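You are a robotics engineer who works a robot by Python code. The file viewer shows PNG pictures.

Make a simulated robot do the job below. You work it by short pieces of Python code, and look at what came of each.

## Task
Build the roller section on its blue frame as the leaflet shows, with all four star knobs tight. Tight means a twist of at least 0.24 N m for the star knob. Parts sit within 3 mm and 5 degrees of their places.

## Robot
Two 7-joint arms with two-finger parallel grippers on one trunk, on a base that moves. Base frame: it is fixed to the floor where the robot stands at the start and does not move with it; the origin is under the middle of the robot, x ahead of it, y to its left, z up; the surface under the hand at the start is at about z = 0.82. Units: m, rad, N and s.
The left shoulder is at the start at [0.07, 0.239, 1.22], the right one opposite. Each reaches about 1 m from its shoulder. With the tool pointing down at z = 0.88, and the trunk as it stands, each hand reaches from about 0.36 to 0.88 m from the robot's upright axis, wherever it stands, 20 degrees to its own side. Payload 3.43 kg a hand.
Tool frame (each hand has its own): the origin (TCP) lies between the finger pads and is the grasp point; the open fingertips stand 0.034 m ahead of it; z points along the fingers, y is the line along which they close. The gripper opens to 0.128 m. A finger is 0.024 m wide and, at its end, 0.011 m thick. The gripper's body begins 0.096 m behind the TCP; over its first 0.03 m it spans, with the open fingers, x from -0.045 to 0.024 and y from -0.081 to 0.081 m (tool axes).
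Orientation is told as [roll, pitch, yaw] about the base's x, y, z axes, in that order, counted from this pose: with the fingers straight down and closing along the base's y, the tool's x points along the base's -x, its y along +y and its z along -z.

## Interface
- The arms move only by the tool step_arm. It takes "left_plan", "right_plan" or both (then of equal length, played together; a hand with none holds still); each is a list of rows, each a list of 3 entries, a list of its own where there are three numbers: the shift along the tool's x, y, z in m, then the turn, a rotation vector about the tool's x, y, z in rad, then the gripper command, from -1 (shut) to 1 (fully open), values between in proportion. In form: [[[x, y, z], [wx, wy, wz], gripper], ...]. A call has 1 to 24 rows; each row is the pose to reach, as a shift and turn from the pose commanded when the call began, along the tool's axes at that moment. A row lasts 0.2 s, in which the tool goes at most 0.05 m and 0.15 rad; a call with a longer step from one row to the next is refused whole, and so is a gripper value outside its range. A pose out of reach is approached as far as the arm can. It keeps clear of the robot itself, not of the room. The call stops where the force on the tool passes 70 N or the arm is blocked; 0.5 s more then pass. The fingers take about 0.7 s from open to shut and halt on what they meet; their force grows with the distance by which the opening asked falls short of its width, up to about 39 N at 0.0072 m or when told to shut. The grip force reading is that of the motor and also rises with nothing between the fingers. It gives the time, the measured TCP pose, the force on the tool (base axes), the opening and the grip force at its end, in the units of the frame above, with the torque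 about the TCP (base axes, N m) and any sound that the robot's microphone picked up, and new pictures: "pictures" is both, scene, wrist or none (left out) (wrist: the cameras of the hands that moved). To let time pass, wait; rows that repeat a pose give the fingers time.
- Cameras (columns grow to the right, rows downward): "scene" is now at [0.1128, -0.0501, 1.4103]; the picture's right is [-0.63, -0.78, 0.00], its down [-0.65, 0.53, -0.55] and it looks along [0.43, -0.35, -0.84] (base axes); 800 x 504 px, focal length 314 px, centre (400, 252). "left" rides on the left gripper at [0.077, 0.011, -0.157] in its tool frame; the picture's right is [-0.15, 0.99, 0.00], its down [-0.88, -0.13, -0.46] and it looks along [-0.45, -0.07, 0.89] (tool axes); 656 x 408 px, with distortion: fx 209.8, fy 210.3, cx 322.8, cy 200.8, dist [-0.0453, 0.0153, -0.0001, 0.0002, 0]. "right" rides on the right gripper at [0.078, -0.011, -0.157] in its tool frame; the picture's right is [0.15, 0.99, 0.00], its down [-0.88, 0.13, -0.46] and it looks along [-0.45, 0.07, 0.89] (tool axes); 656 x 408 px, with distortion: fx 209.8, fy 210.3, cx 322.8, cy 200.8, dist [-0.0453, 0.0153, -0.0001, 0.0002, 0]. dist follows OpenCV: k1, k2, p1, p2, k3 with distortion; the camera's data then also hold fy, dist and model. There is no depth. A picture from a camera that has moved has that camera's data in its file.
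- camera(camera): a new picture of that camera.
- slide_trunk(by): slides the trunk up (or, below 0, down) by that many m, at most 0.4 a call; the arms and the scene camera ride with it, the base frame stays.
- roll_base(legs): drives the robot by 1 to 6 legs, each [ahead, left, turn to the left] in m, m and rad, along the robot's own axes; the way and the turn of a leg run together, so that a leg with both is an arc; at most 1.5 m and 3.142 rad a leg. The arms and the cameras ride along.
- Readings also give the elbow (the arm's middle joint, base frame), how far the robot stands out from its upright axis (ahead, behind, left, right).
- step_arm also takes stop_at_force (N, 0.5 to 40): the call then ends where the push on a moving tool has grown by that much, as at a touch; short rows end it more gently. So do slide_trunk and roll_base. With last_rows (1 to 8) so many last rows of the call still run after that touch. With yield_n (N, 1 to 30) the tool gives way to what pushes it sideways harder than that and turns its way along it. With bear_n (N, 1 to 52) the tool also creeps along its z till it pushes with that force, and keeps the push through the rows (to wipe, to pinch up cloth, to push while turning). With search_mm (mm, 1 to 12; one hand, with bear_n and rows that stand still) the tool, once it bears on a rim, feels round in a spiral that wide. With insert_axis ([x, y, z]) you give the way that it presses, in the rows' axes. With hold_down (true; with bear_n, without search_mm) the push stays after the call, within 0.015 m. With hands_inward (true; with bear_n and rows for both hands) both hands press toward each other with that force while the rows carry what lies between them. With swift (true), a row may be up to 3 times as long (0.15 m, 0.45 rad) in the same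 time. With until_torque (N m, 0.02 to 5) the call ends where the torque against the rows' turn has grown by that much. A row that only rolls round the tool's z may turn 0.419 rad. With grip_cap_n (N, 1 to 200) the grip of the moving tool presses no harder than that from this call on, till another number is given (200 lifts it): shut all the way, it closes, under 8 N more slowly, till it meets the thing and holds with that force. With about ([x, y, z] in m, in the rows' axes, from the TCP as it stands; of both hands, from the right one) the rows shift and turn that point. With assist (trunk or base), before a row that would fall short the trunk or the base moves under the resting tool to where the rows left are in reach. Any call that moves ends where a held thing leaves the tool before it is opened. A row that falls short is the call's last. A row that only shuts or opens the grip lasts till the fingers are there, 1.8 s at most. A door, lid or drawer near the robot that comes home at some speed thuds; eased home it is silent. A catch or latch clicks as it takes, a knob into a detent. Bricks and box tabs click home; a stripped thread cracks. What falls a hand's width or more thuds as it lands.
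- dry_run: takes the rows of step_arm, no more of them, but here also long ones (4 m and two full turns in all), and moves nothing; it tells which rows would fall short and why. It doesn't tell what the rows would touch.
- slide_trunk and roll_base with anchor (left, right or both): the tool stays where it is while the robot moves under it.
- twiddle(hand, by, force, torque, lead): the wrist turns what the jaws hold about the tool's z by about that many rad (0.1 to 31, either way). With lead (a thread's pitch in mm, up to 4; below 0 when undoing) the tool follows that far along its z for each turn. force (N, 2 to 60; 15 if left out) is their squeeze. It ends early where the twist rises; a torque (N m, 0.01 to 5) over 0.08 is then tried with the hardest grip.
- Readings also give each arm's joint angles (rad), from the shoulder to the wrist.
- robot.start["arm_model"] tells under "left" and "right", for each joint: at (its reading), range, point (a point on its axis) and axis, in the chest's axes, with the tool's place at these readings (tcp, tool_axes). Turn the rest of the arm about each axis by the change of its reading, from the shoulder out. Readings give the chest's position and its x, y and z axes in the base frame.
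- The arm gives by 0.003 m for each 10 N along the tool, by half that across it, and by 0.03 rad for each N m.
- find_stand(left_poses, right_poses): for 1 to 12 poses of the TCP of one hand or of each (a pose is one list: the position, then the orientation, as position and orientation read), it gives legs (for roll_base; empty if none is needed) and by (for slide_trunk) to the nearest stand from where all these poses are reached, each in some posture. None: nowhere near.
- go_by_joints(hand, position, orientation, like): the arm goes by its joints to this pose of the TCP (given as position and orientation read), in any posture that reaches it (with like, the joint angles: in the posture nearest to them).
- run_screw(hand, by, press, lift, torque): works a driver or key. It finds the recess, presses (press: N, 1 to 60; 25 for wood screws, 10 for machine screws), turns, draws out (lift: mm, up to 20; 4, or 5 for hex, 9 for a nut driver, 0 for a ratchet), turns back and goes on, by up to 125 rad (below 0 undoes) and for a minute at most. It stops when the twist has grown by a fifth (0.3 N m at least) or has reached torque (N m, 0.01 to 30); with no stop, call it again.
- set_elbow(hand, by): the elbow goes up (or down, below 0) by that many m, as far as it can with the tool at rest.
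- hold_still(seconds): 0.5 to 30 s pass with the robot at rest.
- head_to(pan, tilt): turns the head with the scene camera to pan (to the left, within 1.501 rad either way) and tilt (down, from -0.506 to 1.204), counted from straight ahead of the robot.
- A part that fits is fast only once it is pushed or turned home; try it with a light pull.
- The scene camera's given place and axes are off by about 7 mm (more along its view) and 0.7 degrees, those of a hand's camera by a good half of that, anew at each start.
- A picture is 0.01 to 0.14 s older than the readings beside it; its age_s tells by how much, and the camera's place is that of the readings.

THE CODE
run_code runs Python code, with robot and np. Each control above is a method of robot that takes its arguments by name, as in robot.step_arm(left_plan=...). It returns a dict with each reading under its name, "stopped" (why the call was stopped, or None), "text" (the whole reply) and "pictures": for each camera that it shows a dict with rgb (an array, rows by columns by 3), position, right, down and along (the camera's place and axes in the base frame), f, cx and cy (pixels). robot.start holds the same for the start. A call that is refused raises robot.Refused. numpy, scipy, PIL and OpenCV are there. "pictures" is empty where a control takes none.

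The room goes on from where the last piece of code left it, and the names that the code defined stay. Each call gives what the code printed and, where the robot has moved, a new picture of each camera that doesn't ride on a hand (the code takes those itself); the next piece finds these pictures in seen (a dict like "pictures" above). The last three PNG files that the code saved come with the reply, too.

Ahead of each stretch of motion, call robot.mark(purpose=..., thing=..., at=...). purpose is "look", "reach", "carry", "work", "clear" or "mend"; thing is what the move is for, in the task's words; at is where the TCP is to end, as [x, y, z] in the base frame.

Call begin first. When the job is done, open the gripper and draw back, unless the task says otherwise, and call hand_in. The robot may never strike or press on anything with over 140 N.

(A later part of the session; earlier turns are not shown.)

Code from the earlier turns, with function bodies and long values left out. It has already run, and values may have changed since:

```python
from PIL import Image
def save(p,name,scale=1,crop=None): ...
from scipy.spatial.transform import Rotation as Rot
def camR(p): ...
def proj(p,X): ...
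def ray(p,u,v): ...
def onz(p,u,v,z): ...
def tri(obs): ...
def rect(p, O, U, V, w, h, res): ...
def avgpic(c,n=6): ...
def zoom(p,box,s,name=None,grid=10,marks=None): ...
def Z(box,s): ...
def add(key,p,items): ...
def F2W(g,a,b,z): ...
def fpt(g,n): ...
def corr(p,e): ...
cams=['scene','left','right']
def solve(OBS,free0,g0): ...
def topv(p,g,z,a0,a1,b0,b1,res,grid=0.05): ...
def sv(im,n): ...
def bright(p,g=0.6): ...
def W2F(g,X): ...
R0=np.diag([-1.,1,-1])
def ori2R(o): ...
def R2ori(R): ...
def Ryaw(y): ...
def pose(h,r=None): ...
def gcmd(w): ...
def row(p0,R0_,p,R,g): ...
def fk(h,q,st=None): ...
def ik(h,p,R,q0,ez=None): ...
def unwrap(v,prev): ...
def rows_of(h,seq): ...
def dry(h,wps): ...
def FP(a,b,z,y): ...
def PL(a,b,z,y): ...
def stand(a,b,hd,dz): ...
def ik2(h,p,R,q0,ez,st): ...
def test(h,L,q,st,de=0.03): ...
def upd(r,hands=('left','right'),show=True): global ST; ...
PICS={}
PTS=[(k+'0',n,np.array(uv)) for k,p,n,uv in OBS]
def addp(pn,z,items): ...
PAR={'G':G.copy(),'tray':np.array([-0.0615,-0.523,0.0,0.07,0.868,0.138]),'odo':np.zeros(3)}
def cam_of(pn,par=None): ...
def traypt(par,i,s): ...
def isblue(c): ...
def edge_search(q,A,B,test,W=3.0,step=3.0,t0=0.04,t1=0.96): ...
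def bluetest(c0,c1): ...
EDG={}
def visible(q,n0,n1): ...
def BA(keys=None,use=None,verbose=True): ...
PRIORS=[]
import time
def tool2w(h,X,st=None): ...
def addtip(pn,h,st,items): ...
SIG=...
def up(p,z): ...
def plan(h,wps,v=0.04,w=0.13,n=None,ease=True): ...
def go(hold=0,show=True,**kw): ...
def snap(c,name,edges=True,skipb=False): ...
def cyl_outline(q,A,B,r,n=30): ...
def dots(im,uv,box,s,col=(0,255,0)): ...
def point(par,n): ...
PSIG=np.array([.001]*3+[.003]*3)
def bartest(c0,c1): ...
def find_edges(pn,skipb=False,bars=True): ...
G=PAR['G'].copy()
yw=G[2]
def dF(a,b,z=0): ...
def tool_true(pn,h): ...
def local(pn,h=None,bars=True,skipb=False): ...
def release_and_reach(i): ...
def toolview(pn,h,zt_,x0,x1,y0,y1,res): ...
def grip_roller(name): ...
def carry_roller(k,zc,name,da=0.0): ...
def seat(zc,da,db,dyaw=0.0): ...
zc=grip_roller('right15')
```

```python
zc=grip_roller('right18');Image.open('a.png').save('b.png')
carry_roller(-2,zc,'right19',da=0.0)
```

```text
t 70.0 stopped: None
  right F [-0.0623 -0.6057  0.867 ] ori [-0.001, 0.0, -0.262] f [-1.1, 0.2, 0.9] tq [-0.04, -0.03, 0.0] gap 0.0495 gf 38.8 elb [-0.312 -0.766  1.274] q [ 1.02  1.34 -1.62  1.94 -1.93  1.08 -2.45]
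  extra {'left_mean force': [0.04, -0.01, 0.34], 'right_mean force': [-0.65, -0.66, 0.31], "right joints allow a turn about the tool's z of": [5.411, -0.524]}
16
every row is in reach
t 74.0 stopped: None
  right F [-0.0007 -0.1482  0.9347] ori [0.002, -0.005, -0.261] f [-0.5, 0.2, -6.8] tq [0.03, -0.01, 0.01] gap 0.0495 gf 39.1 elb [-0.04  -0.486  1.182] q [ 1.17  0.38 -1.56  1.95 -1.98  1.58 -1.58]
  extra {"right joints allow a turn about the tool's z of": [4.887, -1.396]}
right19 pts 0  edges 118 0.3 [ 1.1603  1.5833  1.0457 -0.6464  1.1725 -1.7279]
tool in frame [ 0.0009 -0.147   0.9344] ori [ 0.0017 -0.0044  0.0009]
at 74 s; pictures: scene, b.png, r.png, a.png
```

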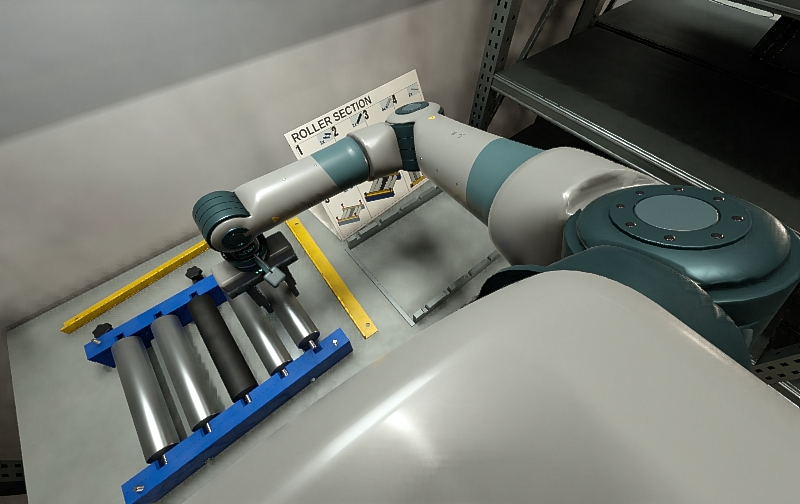

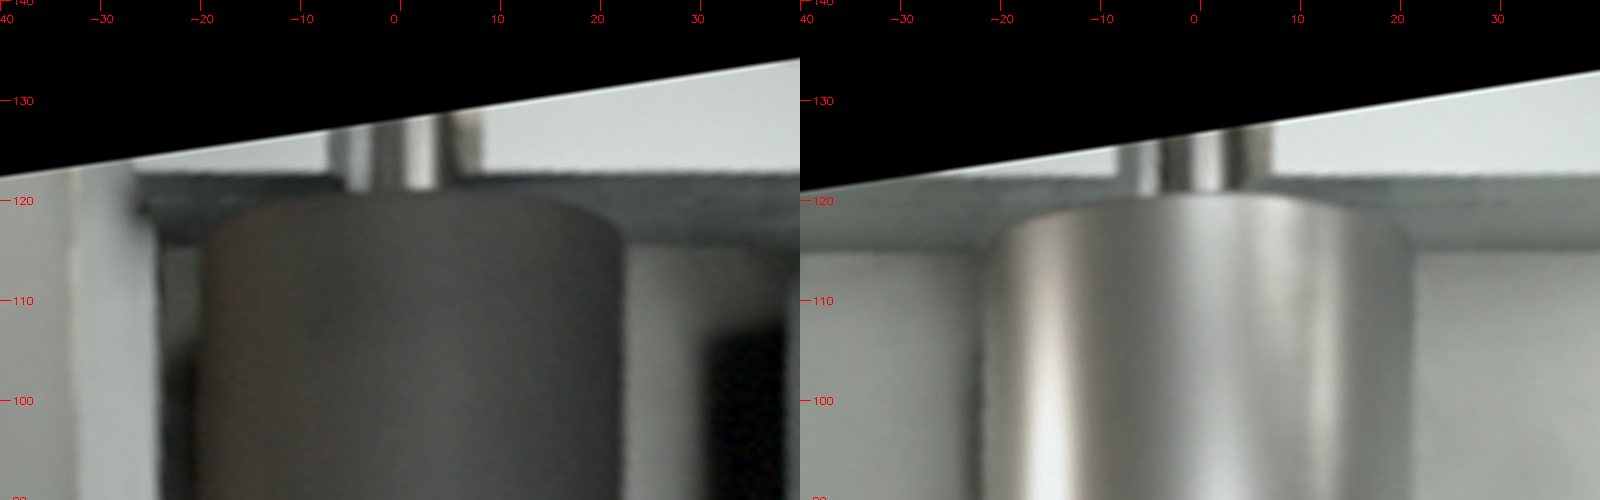

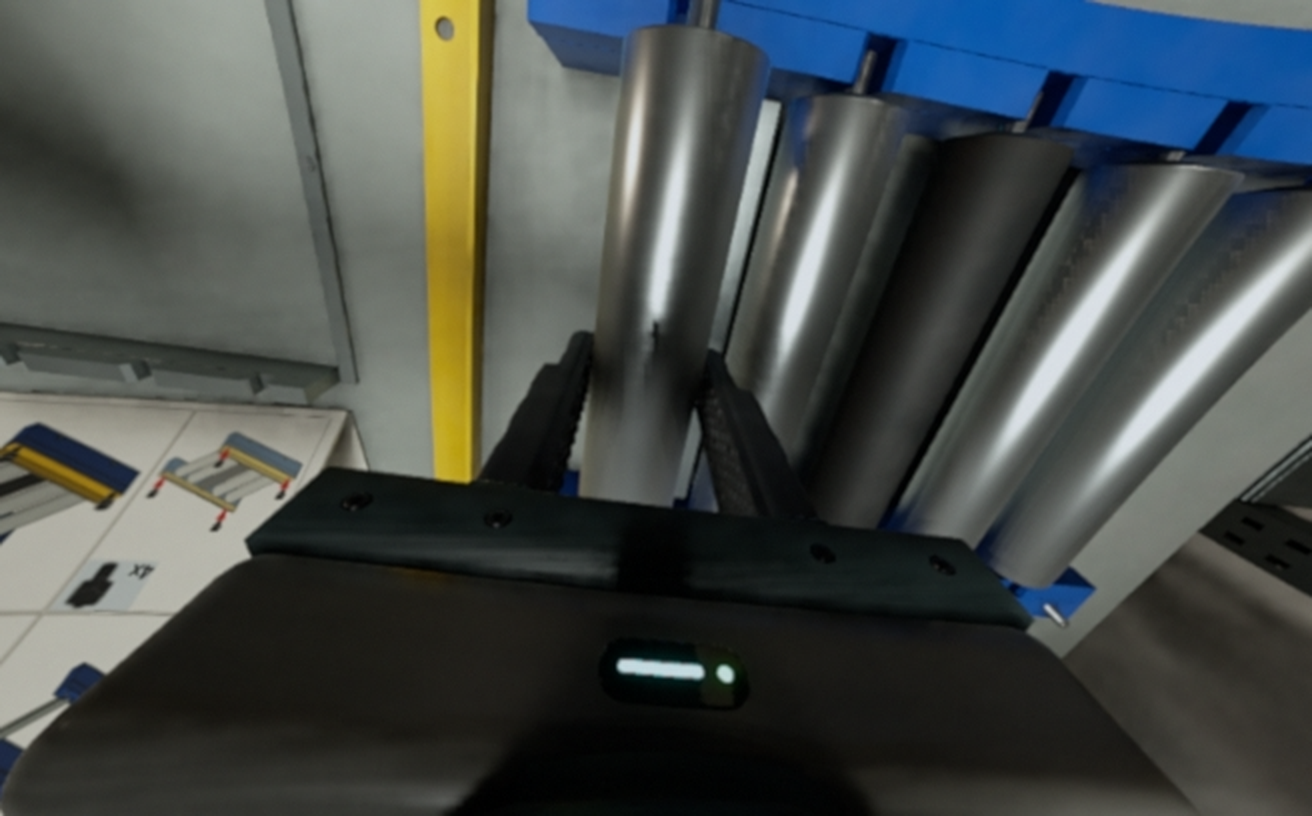

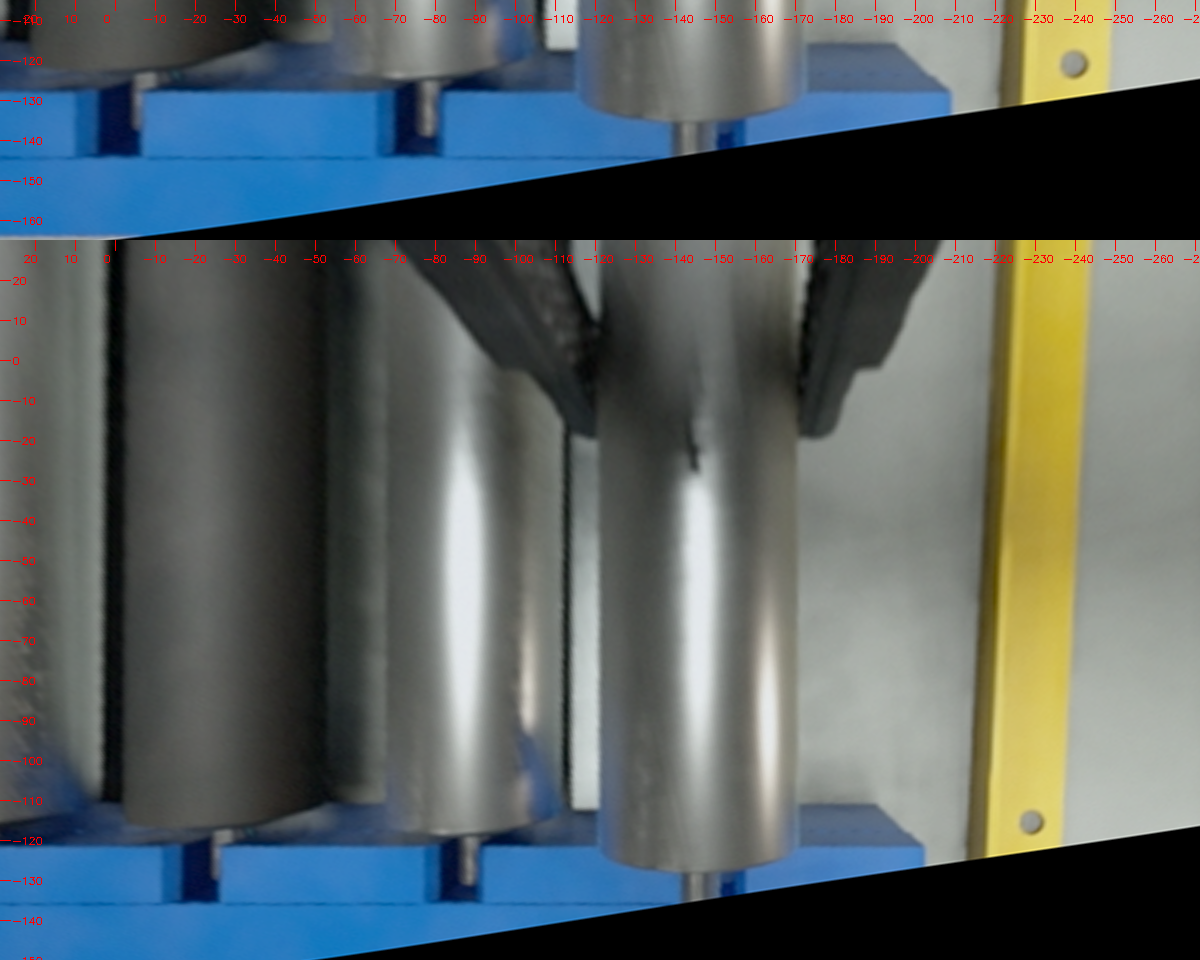

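```python
ok=seat(zc,0.0,-0.0037);print(ok)
p=snap('right','right20',edges=False);snap('scene','scene20',edges=False)
zoom(PICS['right8'][1],(420,80,540,170),10,'a.png',grid=10)
zoom(PICS['right11'][1],(490,95,610,185),10,'b.png',grid=10)
sv(np.hstack([zoom(PICS['right19'][1],(195,0,275,80),8,None,grid=10),zoom(PICS['right20'][1],(175,0,255,80),8,None,grid=10)]),'c.png')
```

```text
t 76.7 stopped: stopped in row 9 (right hand): the force on the tool changed by as much as was asked; the commanded pose now lies on the row's line, as far along as the tool got
  right F [ 0.0004 -0.1508  0.8963] ori [0.004, -0.003, -0.263] f [0.3, 1.6, -5.7] tq [0.04, 0.06, -0.08] gap 0.0495 gf 39.1 elb [-0.051 -0.488  1.158] q [ 1.12  0.38 -1.59  1.9  -2.03  1.53 -1.62]
  extra {"right joints allow a turn about the tool's z of": [4.887, -1.571], 'stopped in row 9 (right hand)': "the force on the tool changed by as much as was asked; the commanded pose now lies on the row's line, as far along as the tool got"}
depth err -0.0007000000000000339
True
at 77 s; pictures: scene, a.png, b.png, c.png
```

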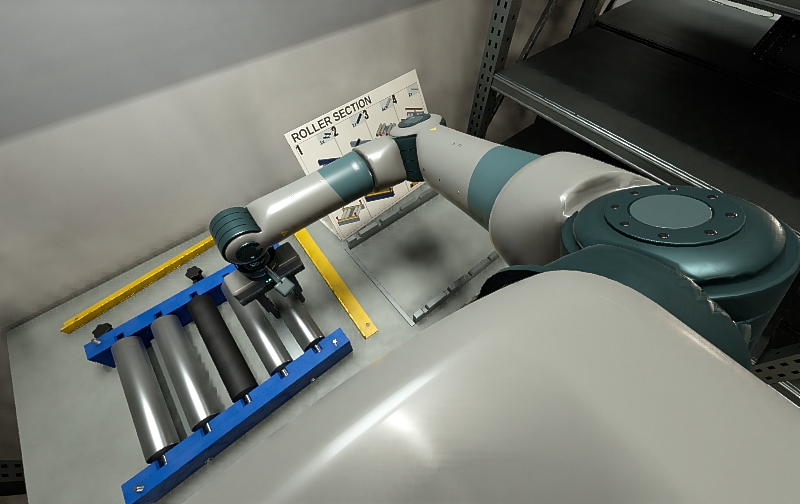

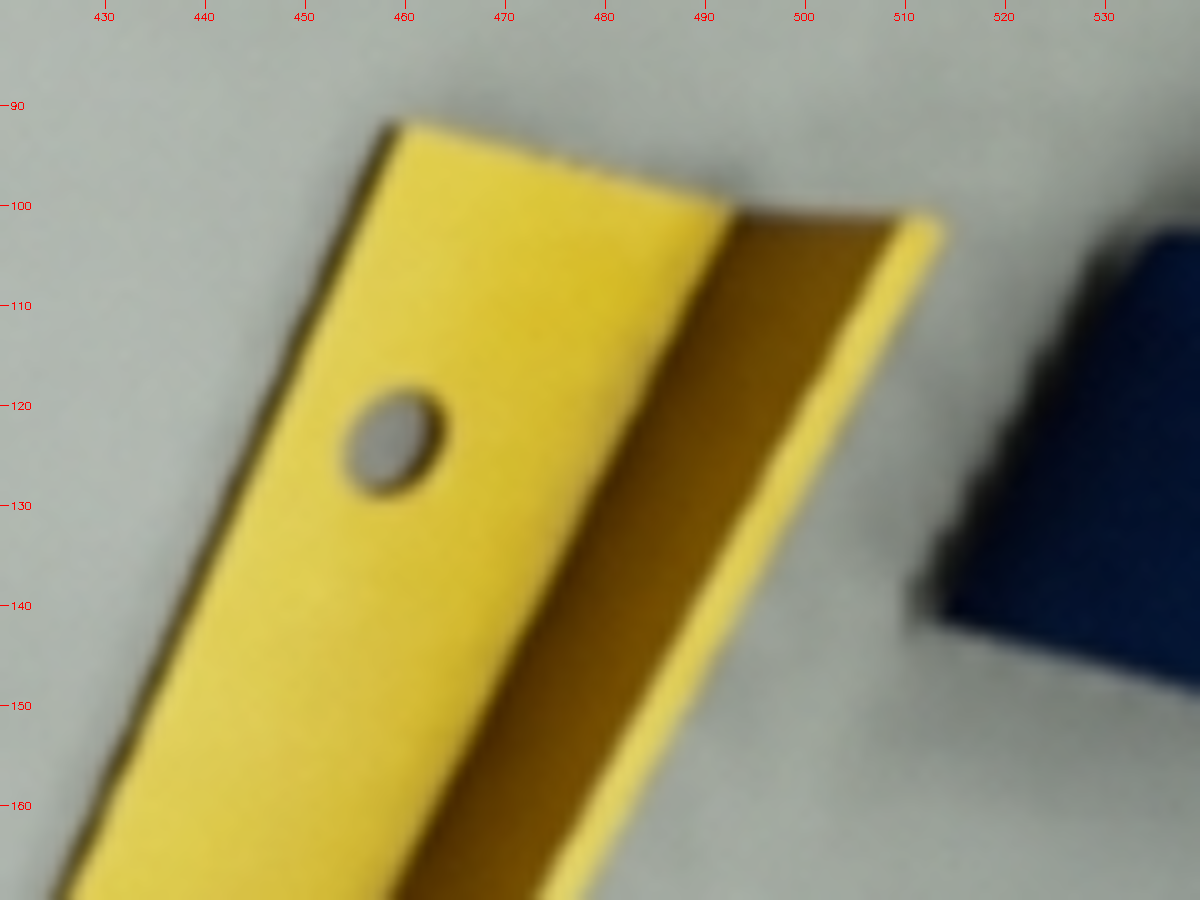

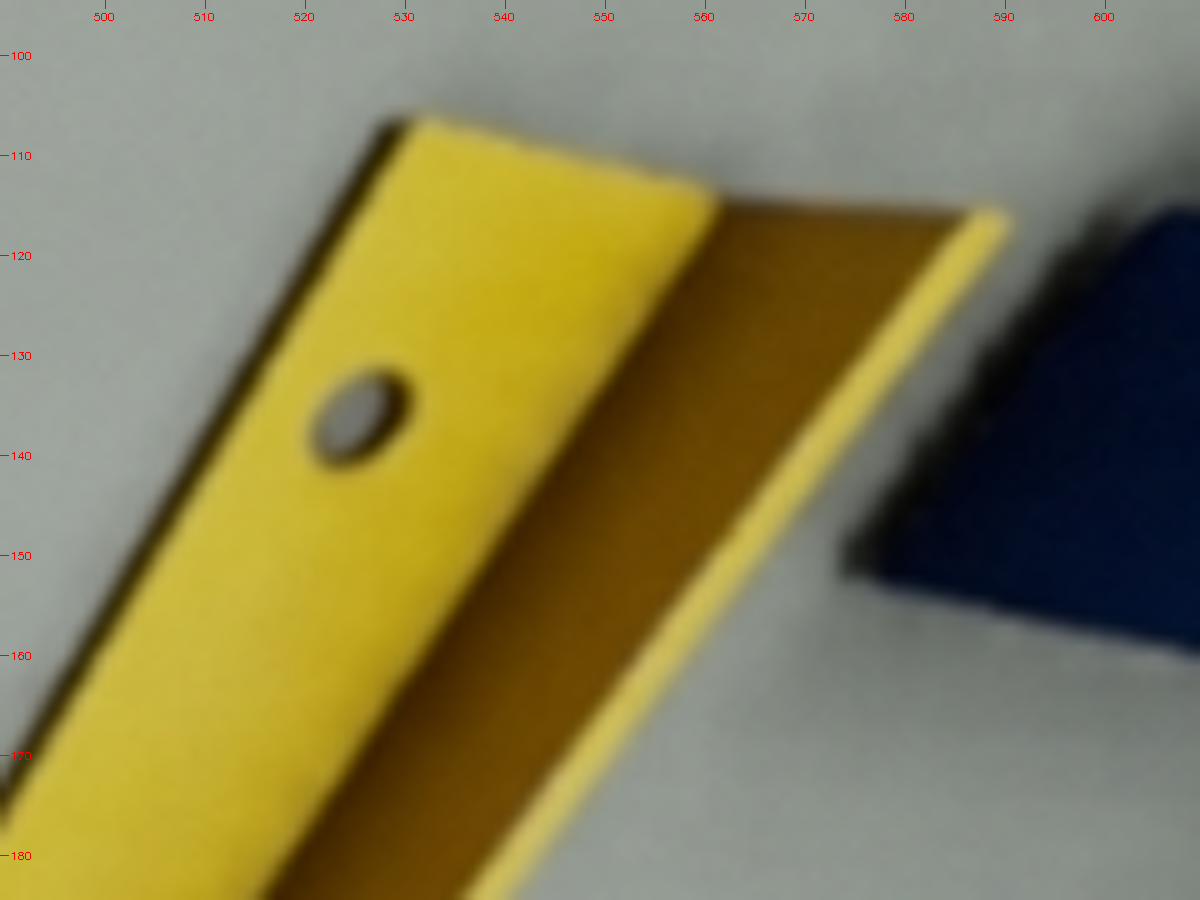

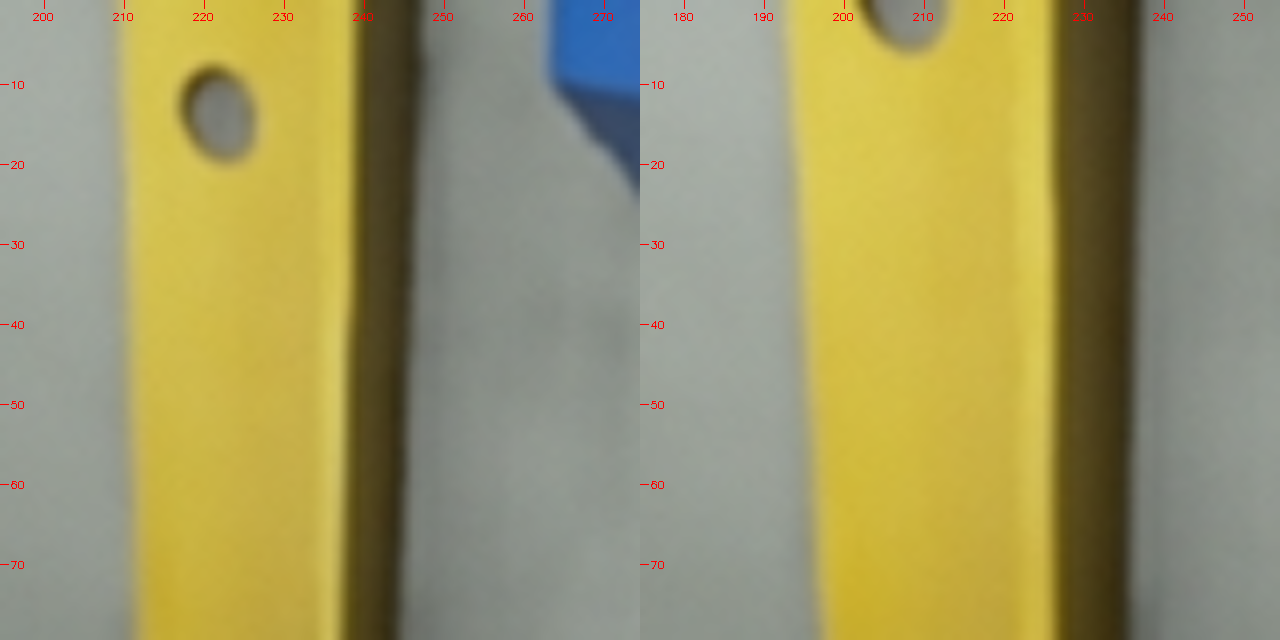

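```python
PAR['rail']=np.array([-0.012,0.021,0.024,0.003,0.025,0.21])
def railinit(h0,h1):
    c=(PAR[h0]+PAR[h1])/2;d=PAR[h1]-PAR[h0];return np.array([c[0],c[1],np.arctan2(d[1],d[0])])
PAR['RB']=railinit('hBn','hBf');PAR['RA']=railinit('hAR','hAL')
for k in['hBn','hBf','hAR','hAL']: PAR.pop(k)
ren={'hBn':'Q,B,hn,h,1','hBf':'Q,B,hf,h,1','hAR':'Q,A,hn,h,1','hAL':'Q,A,hf,h,1'}
PTS[:]=[(p_,ren.get(n,n),uv) for p_,n,uv in PTS]
def railloc(par,s,t,z):
    r=par['rail'];sb_=par['G'][9]
    return np.array([{'n':-r[5],'f':r[5],'hn':-sb_,'hf':sb_,'c':0}[s],{'e':r[0],'h':0,'i':r[1],'o':r[2],'m':(r[1]+r[2])/2}[t],{'0':0,'1':r[3],'2':r[4]}[z]])
_point3=point
def point(par,n):
    if n[0]=='Q':
        _,w_,s,t,z=n.split(',');L=railloc(par,s,t,z);x=par['R'+w_]
        if len(x)==3: return np.array([x[0],x[1],par['G'][3]])+Rot.from_euler('z',x[2]).apply(L)
        return x[:3]+Rot.from_euler('xyz',x[3:]).apply(L)
    return _point3(par,n)
addp('right8',Z((420,80),10),[('Q,B,hn,h,1',396,442),('Q,B,n,e,1',405,119),('Q,B,n,e,0',383,123),('Q,B,n,i,1',742,205),('Q,B,n,i,2',908,209),('Q,B,n,o,2',950,217)])
addp('right11',Z((490,95),10),[('Q,B,hn,h,1',361,418),('Q,B,n,e,1',422,114),('Q,B,n,e,0',385,120),('Q,B,n,i,1',728,196),('Q,B,n,i,2',978,205),('Q,B,n,o,2',1018,213)])
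addp('right19',Z((195,0),8),[('Q,B,hn,h,1',218,113)])
def isyel(c): return (c[...,0]>1.5*c[...,2]+6)&(c[...,1]>1.3*c[...,2]+4)
def yeltest(c0,c1):
    y0,y1=isyel(c0),isyel(c1);o=c1 if y0 else c0
    return y0!=y1 and o.max()>70 and np.linalg.norm(c0-c1)>40
def rail_edges(pn,w_,W=3.0):
    q=cam_of(pn);c=q['position'];O=point(PAR,'Q,%s,c,h,0'%w_);T=point(PAR,'Q,%s,c,o,0'%w_)-O;T/=np.linalg.norm(T)
    cand=['e,0','e,1','i,2','o,2','o,0'];ang=[]
    for k in cand:
        d=point(PAR,'Q,%s,c,%s'%(w_,k))-c;ang.append(np.arctan2(d@T,-d[2]))
    L=[x for x in EDG.get(pn,[]) if not x[0].startswith('Q,'+w_)]
    for k in(cand[int(np.argmin(ang))],cand[int(np.argmax(ang))]):
        for s0,s1 in[('n','c'),('c','f')]:
            n0,n1='Q,%s,%s,%s'%(w_,s0,k),'Q,%s,%s,%s'%(w_,s1,k)
            e=edge_search(q,point(PAR,n0),point(PAR,n1),yeltest,W=W)
            if len(e)>=3: L.append((n0,n1,e))
    EDG[pn]=L
for pn in['right8','right11','right14','right17','right20']:
    PAR.setdefault('d'+pn,np.zeros(6));find_edges(pn,bars=False)
for pn in['right16','right19']: find_edges(pn,bars=False)
USE=[pn for pn in PICS if EDG.get(pn) or any(p_==pn for p_,_,_ in PTS)];print(USE)
t=time.time();BA(use=USE,verbose=False)
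for pn in USE:
    if pn[-1]!='T':
        for w_ in 'AB': rail_edges(pn,w_)
sd=BA(use=USE);print(time.time()-t);print(PAR['RB'],PAR['RA'],PAR['rail'])
```

```text
['scene0', 'scene1', 'left0', 'left1', 'right0', 'right1', 'sceneT', 'leftT', 'rightT', 'scene2', 'left2', 'right2', 'right3', 'right4', 'left4', 'right6', 'scene6', 'right7', 'right8', 'right10', 'right11', 'right13', 'right14', 'right16', 'right17', 'right19', 'right20']
scene0 pts 25 0.34 edges 551 0.15 [ 0.0113 -0.9499 -0.2025 -1.3393 -2.4932  1.0466]
scene1 pts 9 0.41 edges 606 0.2 [ 0.8134  0.1951 -0.2962  0.064   0.3429 -0.6573]
left0 pts 39 0.47 edges 572 0.14 [ 0.2219 -0.2632  0.2943  2.3035  3.8411  1.7943]
left1 pts 32 0.5 edges 455 0.18 [ 0.4202  0.4876 -0.7356 -1.5371 -0.0575  0.9677]
right0 pts 18 0.44 edges 320 0.23 [ 0.3396 -0.7184  0.6162  0.6021 -1.7824 -0.9997]
right1 pts 14 0.72 edges 321 0.3 [-0.3532  0.2353 -1.0562  0.2099 -2.8771  1.0249]
sceneT pts 7 0.27 edges 0  [-0.1346 -0.0729 -0.8737 -0.6096  0.6393 -1.3906]
leftT pts 4 0.14 edges 0  [-0.0799  0.4153  0.0089  0.7639  0.0725  0.2888]
rightT pts 4 0.26 edges 0  [ 0.1946 -0.3089  1.2459 -0.4602 -0.2893 -0.6196]
scene2 pts 0  edges 567 0.16 [-0.218   0.5686  1.0853  0.7085  0.3422  0.5722]
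left2 pts 0  edges 366 0.25 [-0.126   0.0713 -0.6715  1.3665 -0.8192 -0.1039]
right2 pts 0  edges 316 0.33 [ 0.2491  0.1424 -0.9314 -2.4201 -4.1319  0.181 ]
right3 pts 7 0.89 edges 255 0.19 [ 0.7686  0.3477  0.0742 -2.0701 -3.5203 -0.9895]
right4 pts 2 0.38 edges 56 0.13 [ 2.1547  0.7812 -0.6438  1.0365 -0.6416 -0.275 ]
left4 pts 14 0.54 edges 202 0.23 [-0.2316 -0.7243  3.2813 -1.8413 -4.7105 -2.9562]
right6 pts 14 0.8 edges 325 0.18 [ 0.1095  0.8012 -0.7425 -2.9606  4.7536  0.6747]
scene6 pts 0  edges 423 0.18 [-0.2337  0.2021  0.4276  0.8861  0.4563  0.7595]
right7 pts 0  edges 268 0.23 [-0.1811  1.2752 -1.6331 -0.4944  1.0345  3.69  ]
right8 pts 6 1.03 edges 179 0.16 [-0.5996 -3.2387  1.2964  3.4312  0.262  -5.2829]
right10 pts 0  edges 231 0.22 [ 0.9259 -1.4089  1.8359 -3.2633  3.9688  4.9052]
right11 pts 6 1.66 edges 184 0.23 [ 0.2086 -2.0691 -0.0819  2.486  -0.7224 -5.4442]
right13 pts 0  edges 226 0.12 [ 0.8371  0.9617  0.6236 -2.8916  3.1173  2.6845]
right14 pts 0  edges 56 0.14 [-1.4047  1.2686  0.1347  3.404   5.3444 -0.5419]
right16 pts 0  edges 211 0.24 [-0.5379 -0.1328  0.0111  0.0208  1.4253  1.7979]
right17 pts 0  edges 118 0.27 [-0.7553  0.1516 -0.9582  3.5196 -0.0718  1.0718]
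right19 pts 1 0.6 edges 226 0.22 [ 0.0632 -0.3743  0.0342  3.9496  0.3136 -1.0452]
right20 pts 0  edges 193 0.14 [-2.8768 -0.3279  0.3896 -1.2593 -4.4537 -1.8907]
G [ 0.4736 -0.1379 -0.2617  0.8231  0.0722  0.2088  0.1279  0.1631  0.1516  0.1843  0.0146] +- [0.8 0.8 1.2 1.6 0.1 0.3 0.2 0.2 0.3 0.3 0.4]
tray [-0.0588 -0.522   0.0042  0.0718  0.8549  0.1405] +- [1.1 1.  1.8 0.2 1.6 0.4]
odo [-0.0003  0.0023  0.0002] +- [0.9 1.  1.8]
Escene [ 0.0038  0.0116 -0.0017 -0.002  -0.0015  0.0037] +- [1.1 1.2 1.4 1.7 1.7 1.7]
Eleft [ 0.0088  0.0013  0.0102  0.0066 -0.0075  0.0032] +- [0.8 1.  1.5 2.3 2.1 1.9]
Eright [ 0.0032  0.0003 -0.0036  0.0058  0.0002  0.0007] +- [0.8 1.  1.5 1.1 1.3 1.4]
k2 [ 0.2324 -0.0016  0.8562] +- [2.5 1.4 3.5]
k1 [0.2099 0.2037 0.855 ] +- [1.3 1.2 2.7]
k3 [ 0.2173 -0.1323  0.8585] +- [3.4 1.9 4.7]
k4 [ 0.0052 -0.7509  0.8579] +- [1.4 3.7 3.4]
fing [0.0001 0.0117 0.034  0.001 ] +- [0.5 0.2 0.7 0.4]
slot [-0.4209  0.0455  0.1439] +- [0.2 0.2 0.2]
bar [-0.3885  0.0595  0.0231] +- [0.2 0.1 0.3]
rail [-0.011   0.0199  0.0238  0.0037  0.0205  0.2092] +- [0.4 0.6 0.4 0.2 0.2 0.5]
RB [ 0.0519 -0.2689 -0.3121] +- [1.  1.  1.4]
RA [0.3207 0.0756 1.405 ] +- [1.1 1.3 1.6]
71.32276797294617
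[ 0.4487 -0.4193 -0.3121] [ 0.7984 -0.1572  1.405 ] [-0.011   0.0199  0.0238  0.0037  0.0205  0.2092]
at 77 s; pictures: none, as the robot has not moved
```

```python
for c in cams: PAR['K'+c]=np.zeros(4)
KSIG=np.array([0.004,1.0,1.0,0.003])
_cam_of=cam_of
def applyK(q,k):
    q['f']=q['f']*(1+k[0]);q['cx']=q['cx']+k[1]*100;q['cy']=q['cy']+k[2]*100
    if 'fy' in q: q['fy']=q['fy']*(1+k[0])
    if q.get('dist') is not None: q['dist']=np.array(q['dist'])+[k[3],0,0,0,0]
    return q
def cam_of(pn,par=None):
    par=par or PAR;return applyK(_cam_of(pn,par),par['K'+PICS[pn][0]])
KS=np.array([0.005,0.005,0.005,0.004])
def picres(pn,par,cache,detail=False):
    def pt(n):
        if n not in cache: cache[n]=point(par,n)
        return cache[n]
    q=cam_of(pn,par);rp=re=re0=np.zeros(0);B=[(n,uv) for p_,n,uv in PTS if p_==pn]
    if B: rp=((proj(q,np.array([pt(n) for n,_ in B]))-np.array([uv for _,uv in B]))/0.6).ravel()
    if EDG.get(pn):
        X=np.vstack([pt(a)+e[:,:1]*(pt(b)-pt(a)) for a,b,e in EDG[pn]]);ee=np.vstack([e for a,b,e in EDG[pn]])
        wgt=np.concatenate([np.full(len(e),min(1,np.sqrt(5/len(e)))*(0.4 if (a[0] in 'FN' and a[3]=='b' and b[3]=='b') or a[-2:]==',0' else 1)) for a,b,e in EDG[pn]])
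        re0=((proj(q,X)-ee[:,1:3])*ee[:,3:5]).sum(1);re=re0*wgt/0.4
    if detail: return rp*.6,re0,B
    return np.concatenate([rp,re,par['d'+pn]/PSIG])
def priorres(par):
    return np.concatenate([par['E'+c]/SIG[c] for c in cams]+[par['K'+c]/KS for c in cams]+[par['odo']/[.003,.003,.005]]+[np.atleast_1d(fn(par)) for fn in PRIORS])
def BA(keys=None,use=None,verbose=True,iters=6):
    use=use or [pn for pn in PICS if EDG.get(pn) or any(p_==pn for p_,_,_ in PTS)]
    for pn in use: PAR.setdefault('d'+pn,np.zeros(6))
    keys=keys or [k for k in PAR if k[0]!='d' or k[1:] in use]
    idx=[(k,i) for k in keys for i in range(len(PAR[k]))]
    for it in range(iters):
        ca={};R0_=[picres(pn,PAR,ca) for pn in use]+[priorres(PAR)];off=np.r_[0,np.cumsum([len(r) for r in R0_])];r=np.concatenate(R0_)
        J=np.zeros((len(r),len(idx)))
        for j,(k,i) in enumerate(idx):
            par=dict(PAR);par[k]=PAR[k].copy();par[k][i]+=1e-6
            camk=k[0] in 'dEK' or k=='odo';c2=ca if camk else {}
            for m,pn in enumerate(use):
                if k[0]=='d' and k[1:]!=pn: continue
                if k[0] in 'EK' and k[1:]!=PICS[pn][0]: continue
                J[off[m]:off[m+1],j]=(picres(pn,par,c2)-R0_[m])/1e-6
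            if k[0]!='d': J[off[-2]:,j]=(priorres(par)-R0_[-1])/1e-6
        w=1/np.sqrt(1+r*r);w[off[-2]:]=1
        Hh=J.T@(J*w[:,None])+np.eye(len(idx))/0.05**2;dx=-np.linalg.solve(Hh,J.T@(w*r))
        for k in keys: PAR[k]=PAR[k].copy()
        for (k,i),d in zip(idx,dx): PAR[k][i]+=d
        if np.abs(dx).max()<2e-5: break
    s=np.sqrt(np.diag(np.linalg.inv(Hh)));sd={k:np.array([s[j] for j,(kk,i) in enumerate(idx) if kk==k]) for k in keys}
    if verbose:
        for pn in use:
            rp,re,_=picres(pn,PAR,{},True);print(pn,'pts',len(rp)//2,round(float(np.sqrt(np.mean(rp**2))),2) if len(rp) else '','edges',len(re),round(float(np.median(np.abs(re))),2) if len(re) else '',(PAR['d'+pn]*1000).round(1))
        for k in keys:
            if k[0]!='d': print(k,W2F(G,PAR[k]) if k[0]=='k' else PAR[k],'+-',(sd[k]*1000).round(1))
        print('cost',np.sum(2*(np.sqrt(1+r*r)-1)))
    return sd
# rollers hide the cross bars in these pictures: drop bar edges there
for pn in['right10','right13','right16','right19','right20']: EDG[pn]=[x for x in EDG[pn] if x[0][0]!='X']
t=time.time();sd=BA();print(time.time()-t)
for pn in['right8','right11','right6']:
    rp,re,B=picres(pn,PAR,{},True);print(pn,[(n,e.round(1).tolist()) for (n,_),e in zip(B,rp.reshape(-1,2))])
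```

```text
scene0 pts 25 0.33 edges 551 0.14 [ 0.2 -0.6  0.7 -0.8 -1.1  0.8]
scene1 pts 9 0.3 edges 606 0.15 [ 1.   0.1 -0.5  0.1  0.1 -0.2]
left0 pts 39 0.44 edges 572 0.13 [ 0.1 -0.5  0.4  2.   1.8  0.7]
left1 pts 32 0.45 edges 455 0.15 [ 0.4  0.4 -0.7 -1.9 -0.4  1. ]
right0 pts 18 0.49 edges 320 0.29 [ 1.1 -0.8  1.1  1.9  0.5 -0.3]
right1 pts 14 0.75 edges 321 0.24 [-0.2  0.1 -0.4  1.4 -0.5  1.7]
sceneT pts 7 0.3 edges 0  [-0.1 -0.1 -0.8 -0.2  0.6 -2.3]
leftT pts 4 0.13 edges 0  [ 0.   0.3  0.3  0.5 -0.2 -0. ]
rightT pts 4 0.22 edges 0  [ 0.5 -0.4  0.7 -0.6 -0.9 -0.7]
scene2 pts 0  edges 567 0.11 [-0.4  0.5  0.6  0.2 -0.1  0.9]
left2 pts 0  edges 366 0.16 [ 0.   0.1 -0.8  1.  -0.7  0.3]
right2 pts 0  edges 316 0.3 [ 0.8 -0.1 -0.  -0.8 -1.6  0.9]
right3 pts 7 0.72 edges 255 0.25 [ 0.6  0.2  0.2 -1.8 -1.4 -1. ]
right4 pts 2 0.56 edges 56 0.12 [ 1.6  0.3 -0.6 -0.   0.2 -2.2]
left4 pts 14 0.5 edges 202 0.12 [-0.2 -0.3  1.2 -0.1 -1.7 -1.2]
right6 pts 14 0.75 edges 325 0.12 [ 0.2  0.6 -0.5 -2.7  3.1 -0.1]
scene6 pts 0  edges 423 0.12 [-0.3  0.2 -0.   0.3  0.2  0.9]
right7 pts 0  edges 268 0.15 [ 0.2  1.  -1.4 -1.8  0.4  2.5]
right8 pts 6 0.82 edges 179 0.11 [-1.4 -2.8  0.7  3.   0.4 -2.8]
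right10 pts 0  edges 143 0.2 [ 0.2 -0.2  0.4 -4.3  0.   2.3]
right11 pts 6 1.18 edges 184 0.17 [-0.8 -1.7 -0.4  1.4 -0.6 -4.2]
right13 pts 0  edges 160 0.11 [ 0.4  0.8  0.1 -1.   0.1  1.5]
right14 pts 0  edges 56 0.13 [-2.7  1.2 -0.   2.8  4.8  0.1]
right16 pts 0  edges 211 0.15 [-0.1 -0.1  0.1 -0.3  0.3  0.8]
right17 pts 0  edges 118 0.19 [-1.6  0.1 -0.8  5.2  0.4  3.5]
right19 pts 1 0.45 edges 226 0.14 [ 0.4  0.1  0.3  1.8 -0.3 -1. ]
right20 pts 0  edges 193 0.18 [-1.8 -0.1  0.2 -2.2 -3.2 -1.4]
G [ 0.4745 -0.1378 -0.261   0.8212  0.0723  0.2092  0.128   0.1634  0.1518  0.1847  0.0145] +- [0.8 0.7 1.1 1.4 0.2 0.2 0.2 0.2 0.3 0.3 0.3]
tray [-0.0578 -0.523   0.0045  0.0719  0.8536  0.1408] +- [1.  0.9 1.6 0.2 1.4 0.3]
odo [-0.0005  0.0019  0.0002] +- [0.9 1.  1.6]
Escene [ 0.0023  0.0106  0.0005 -0.0025 -0.0019  0.0047] +- [1.1 1.2 1.7 2.  1.7 1.6]
Eleft [ 0.0085  0.0011  0.0104  0.008  -0.0068  0.0041] +- [0.8 1.  1.5 2.3 1.7 1.7]
Eright [ 0.0021  0.0004 -0.0004  0.0029 -0.0016  0.0004] +- [0.8 0.9 1.3 1.3 1.1 1.2]
k2 [ 0.2311 -0.0106  0.8538] +- [2.5 1.3 3.4]
k1 [0.2086 0.1952 0.8526] +- [1.3 1.2 2.6]
k3 [ 0.2162 -0.1418  0.8557] +- [3.5 1.9 4.7]
k4 [ 0.0025 -0.7617  0.8563] +- [1.2 3.3 2.9]
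fing [0.     0.0116 0.0339 0.0006] +- [0.5 0.2 0.7 0.3]
slot [0.0749 0.0081 0.1441] +- [0.1 0.2 0.2]
bar [0.11   0.0132 0.0226] +- [0.2 0.1 0.4]
rail [-0.0113  0.0201  0.0239  0.0025  0.0205  0.2095] +- [0.3 0.4 0.3 0.2 0.2 0.4]
RB [ 0.4497 -0.4198 -0.3109] +- [0.9 0.9 1.3]
RA [ 0.8009 -0.1567  1.4062] +- [1.  1.1 1.6]
Kscene [-0.004  -0.0062 -0.0053  0.    ] +- [2.3 3.6 4.  4. ]
Kleft [ 0.0018 -0.0023 -0.0017 -0.    ] +- [2.4 2.6 3.7 0.9]
Kright [-0.0064 -0.0012 -0.005  -0.0003] +- [1.6 2.6 3.2 0.6]
cost 921.9254891350566
6.793538570404053
right8 [('Q,B,hn,h,1', [0.9, 0.2]), ('Q,B,n,e,1', [1.6, 0.3]), ('Q,B,n,e,0', [2.1, -0.1]), ('Q,B,n,i,1', [-0.0, -0.2]), ('Q,B,n,i,2', [-0.2, 0.1]), ('Q,B,n,o,2', [-0.2, 0.3])]
right11 [('Q,B,hn,h,1', [1.6, 0.4]), ('Q,B,n,e,1', [1.7, 0.6]), ('Q,B,n,e,0', [2.9, -0.1]), ('Q,B,n,i,1', [1.4, -0.4]), ('Q,B,n,i,2', [-0.3, 0.2]), ('Q,B,n,o,2', [-0.2, 0.3])]
right6 [('S,N,1,r,e', [-0.4, 0.0]), ('S,N,1,l,e', [-0.9, 0.3]), ('S,N,2,r,e', [-0.0, -0.0]), ('S,N,2,l,e', [0.0, -0.6]), ('S,N,2,l,m', [-1.1, -0.1]), ('NLot', [0.4, -0.0]), ('NLit', [-0.4, 0.3]), ('NLib', [-2.0, 1.4]), ('NLs0', [-0.0, -0.1]), ('NLs1', [-0.2, 0.1]), ('XLrN', [1.4, -1.0]), ('XLlN', [0.2, -1.2]), ('XRrN', [0.6, -1.1]), ('XRlN', [-0.5, -0.3])]
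at 77 s; pictures: none, as the robot has not moved
```

```python
TH=np.radians(20);ZT=0.823
def rail_T(x):
    if len(x)==3: return np.array([x[0],x[1],ZT]),Rot.from_euler('z',x[2]).as_matrix()
    return x[:3],Rot.from_euler('xyz',x[3:]).as_matrix()
def rail_grasp(x,s0,th,zlow=0.006,sgn=-1):
    # sgn=-1: tool x along -s
    O,Rr=rail_T(x);Rt=Rr@(R0 if sgn<0 else Ryaw(np.pi))@Rot.from_euler('y',th).as_matrix()
    tip=O+Rr@np.array([sgn*s0,0.0222,zlow+0.012*np.sin(th)]);return tip-0.034*Rt[:,2],Rt
pg,Rg=rail_grasp(PAR['RB'],0.032,TH);print(W2F(G,pg),R2ori(Rg))
xpl=np.r_[F2W(G,-0.152,0,0.8935),0,0,yw-np.pi/2];ppl,Rpl=rail_grasp(xpl,0.032,TH);print(W2F(G,ppl),R2ori(Rpl))
p0,_=pose('right')
dry('right',[(up(p0,0.965),Ryaw(yw)),(pg+[0,0,0.07],Rg),(pg,Rg),(pg+[0,0,0.12],Rg),(ppl+[0,0,0.05],Rpl),(ppl,Rpl)])
```

```text
[ 0.0303 -0.2554  0.8651] [ 0.      0.3491 -0.3109]
[-0.1298  0.0204  0.9356] [ 0.      0.3491 -1.8348]
every row is in reach
at 77 s; pictures: scene
```

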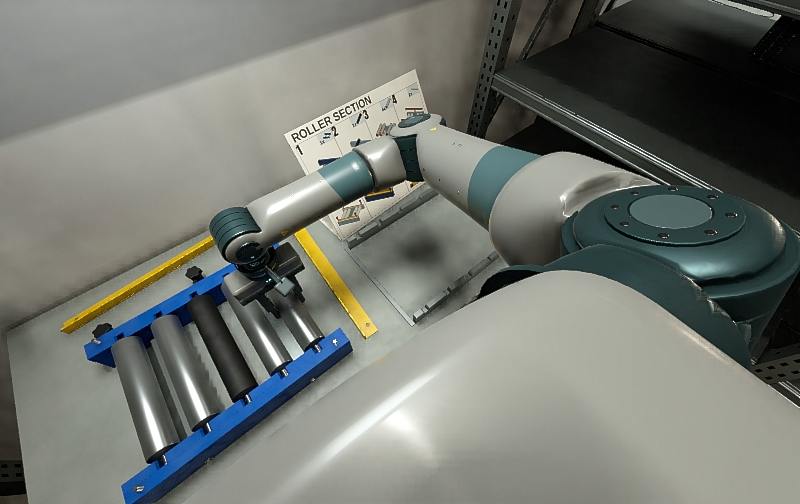

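```python
p0,_=pose('right')
robot.mark(purpose='clear',thing='steel roller',at=up(p0,0.96).tolist())
go(right=[[[0,0,0],[0,0,0],gcmd(0.061)]],show=False)
robot.mark(purpose='reach',thing='yellow rail',at=pg.tolist())
p0,Rn=pose('right')
Rp=plan('right',[dict(p=up(p0,0.968),r=0.02,v=0.025),dict(p=up(pg,0.962),R=Rg,g=gcmd(0.024),r=0.025,v=0.035),dict(p=pg+[0,0,0.04],v=0.025)]);print(len(Rp))
go(right=Rp)
p=snap('right','right21',edges=False);save(p,'r.png',2);snap('scene','scene21',edges=False);snap('left','left21',edges=False)
```

```text
10
t 80.8 stopped: None
  right F [ 0.0305 -0.256   0.9055] ori [0.0, 0.349, -0.306] f [-0.8, -0.3, -0.3] tq [-0.03, -0.01, 0.01] gap 0.0239 gf 0.1 elb [-0.067 -0.545  1.182] q [ 1.14  0.53 -1.5   1.64 -1.64  1.59 -2.  ]
  extra {"right joints allow a turn about the tool's z of": [5.061, -0.873]}
at 81 s; pictures: scene, r.png
```

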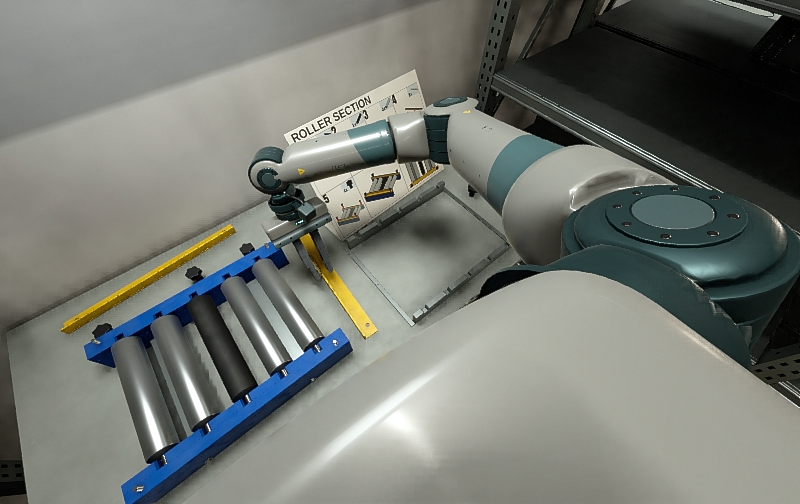

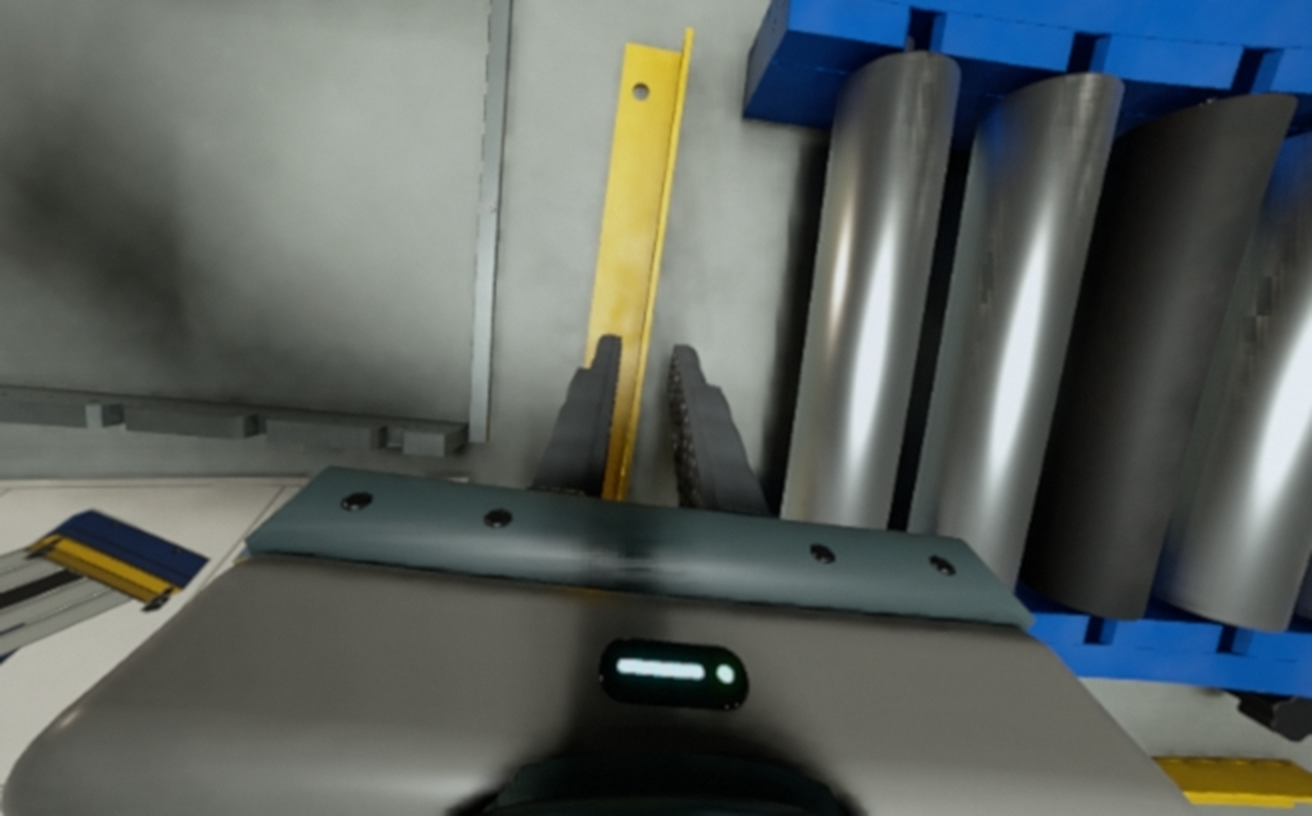

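```python
zoom(PICS['right21'][1],(290,5,380,75),12,'a.png',grid=10)
zoom(bright(PICS['right21'][1],.6),(280,150,370,220),12,'b.png',grid=10)
```

```text
at 81 s; pictures: a.png, b.png
```

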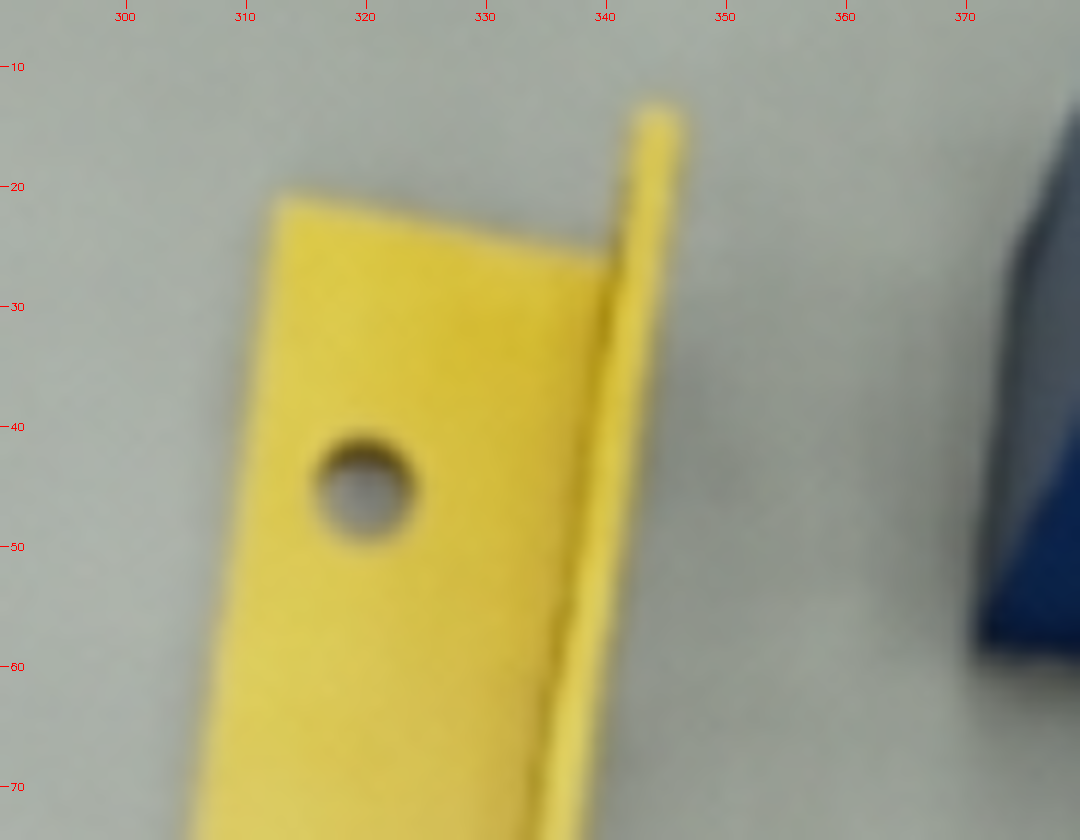

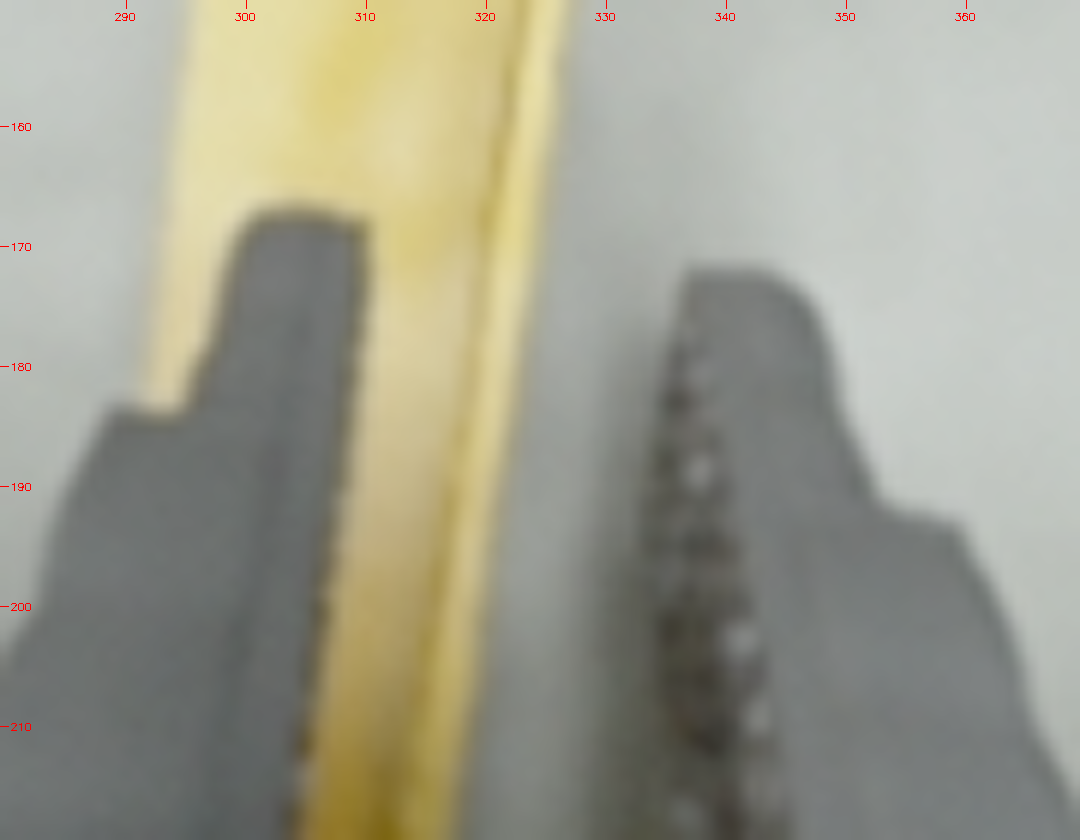

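```python
addp('right21',Z((290,5),12),[('Q,B,hn,h,1',366,491),('Q,B,n,e,1',274,188),('Q,B,n,i,2',635,100),('Q,B,n,o,2',688,106)])
z_=Z((280,150),12)
addtip('rightT','right',dict(robot.start,right_finger_gap=0.0239),[(1,-1,*z_(371,214)),(1,1,*z_(685,266)),(-1,1,*z_(634,540))])
PAR.setdefault('dright21',np.zeros(6));find_edges('right21',bars=False);rail_edges('right21','B')
sd=BA(verbose=False)
for k in['G','rail','RB','Eright','Kright','fing','dright21','drightT']: print(k,PAR[k])
pt,Rt=tool_true('right21','right');pm,Rm=pose('right')
ZT=PAR['G'][3];pg2,Rg2=rail_grasp(PAR['RB'],0.032,TH)
print('true-reading',pt-pm,R2ori(Rt)-R2ori(Rm));print('to go',W2F(G,pg2)-W2F(G,pt),R2ori(Rg2)-R2ori(Rt))
q=cam_of('right21');box=(270,0,390,260);im=zoom(q,box,4,None,20)
for k in['e,1','i,2','o,2']:
    A,B=point(PAR,'Q,B,n,'+k),point(PAR,'Q,B,f,'+k);dots(im,proj(q,A+np.linspace(0,1,40)[:,None]*(B-A)),box,4,(255,0,0))
sv(im,'a.png')
```

```text
G [ 0.4746 -0.1378 -0.261   0.8218  0.0721  0.2093  0.128   0.1635  0.1519  0.1847  0.0145]
rail [-0.0115  0.0202  0.0241  0.0022  0.0202  0.2098]
RB [ 0.4498 -0.4197 -0.311 ]
Eright [ 0.0023  0.0006 -0.0007  0.0025 -0.0019  0.0004]
Kright [-0.0065 -0.0005 -0.0067  0.    ]
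fing [-0.      0.0117  0.0338  0.0007]
dright21 [ 0.0002  0.0006  0.0005  0.0002  0.0004 -0.0005]
drightT [ 0.0006 -0.0005  0.0008 -0.0009 -0.0007 -0.0005]
true-reading [ 0.0007  0.0001 -0.0004] [-0.0004 -0.0002 -0.0006]
to go [-0.0008  0.0005 -0.0413] [ 0.0004  0.0003 -0.0044]
at 81 s; pictures: a.png
```

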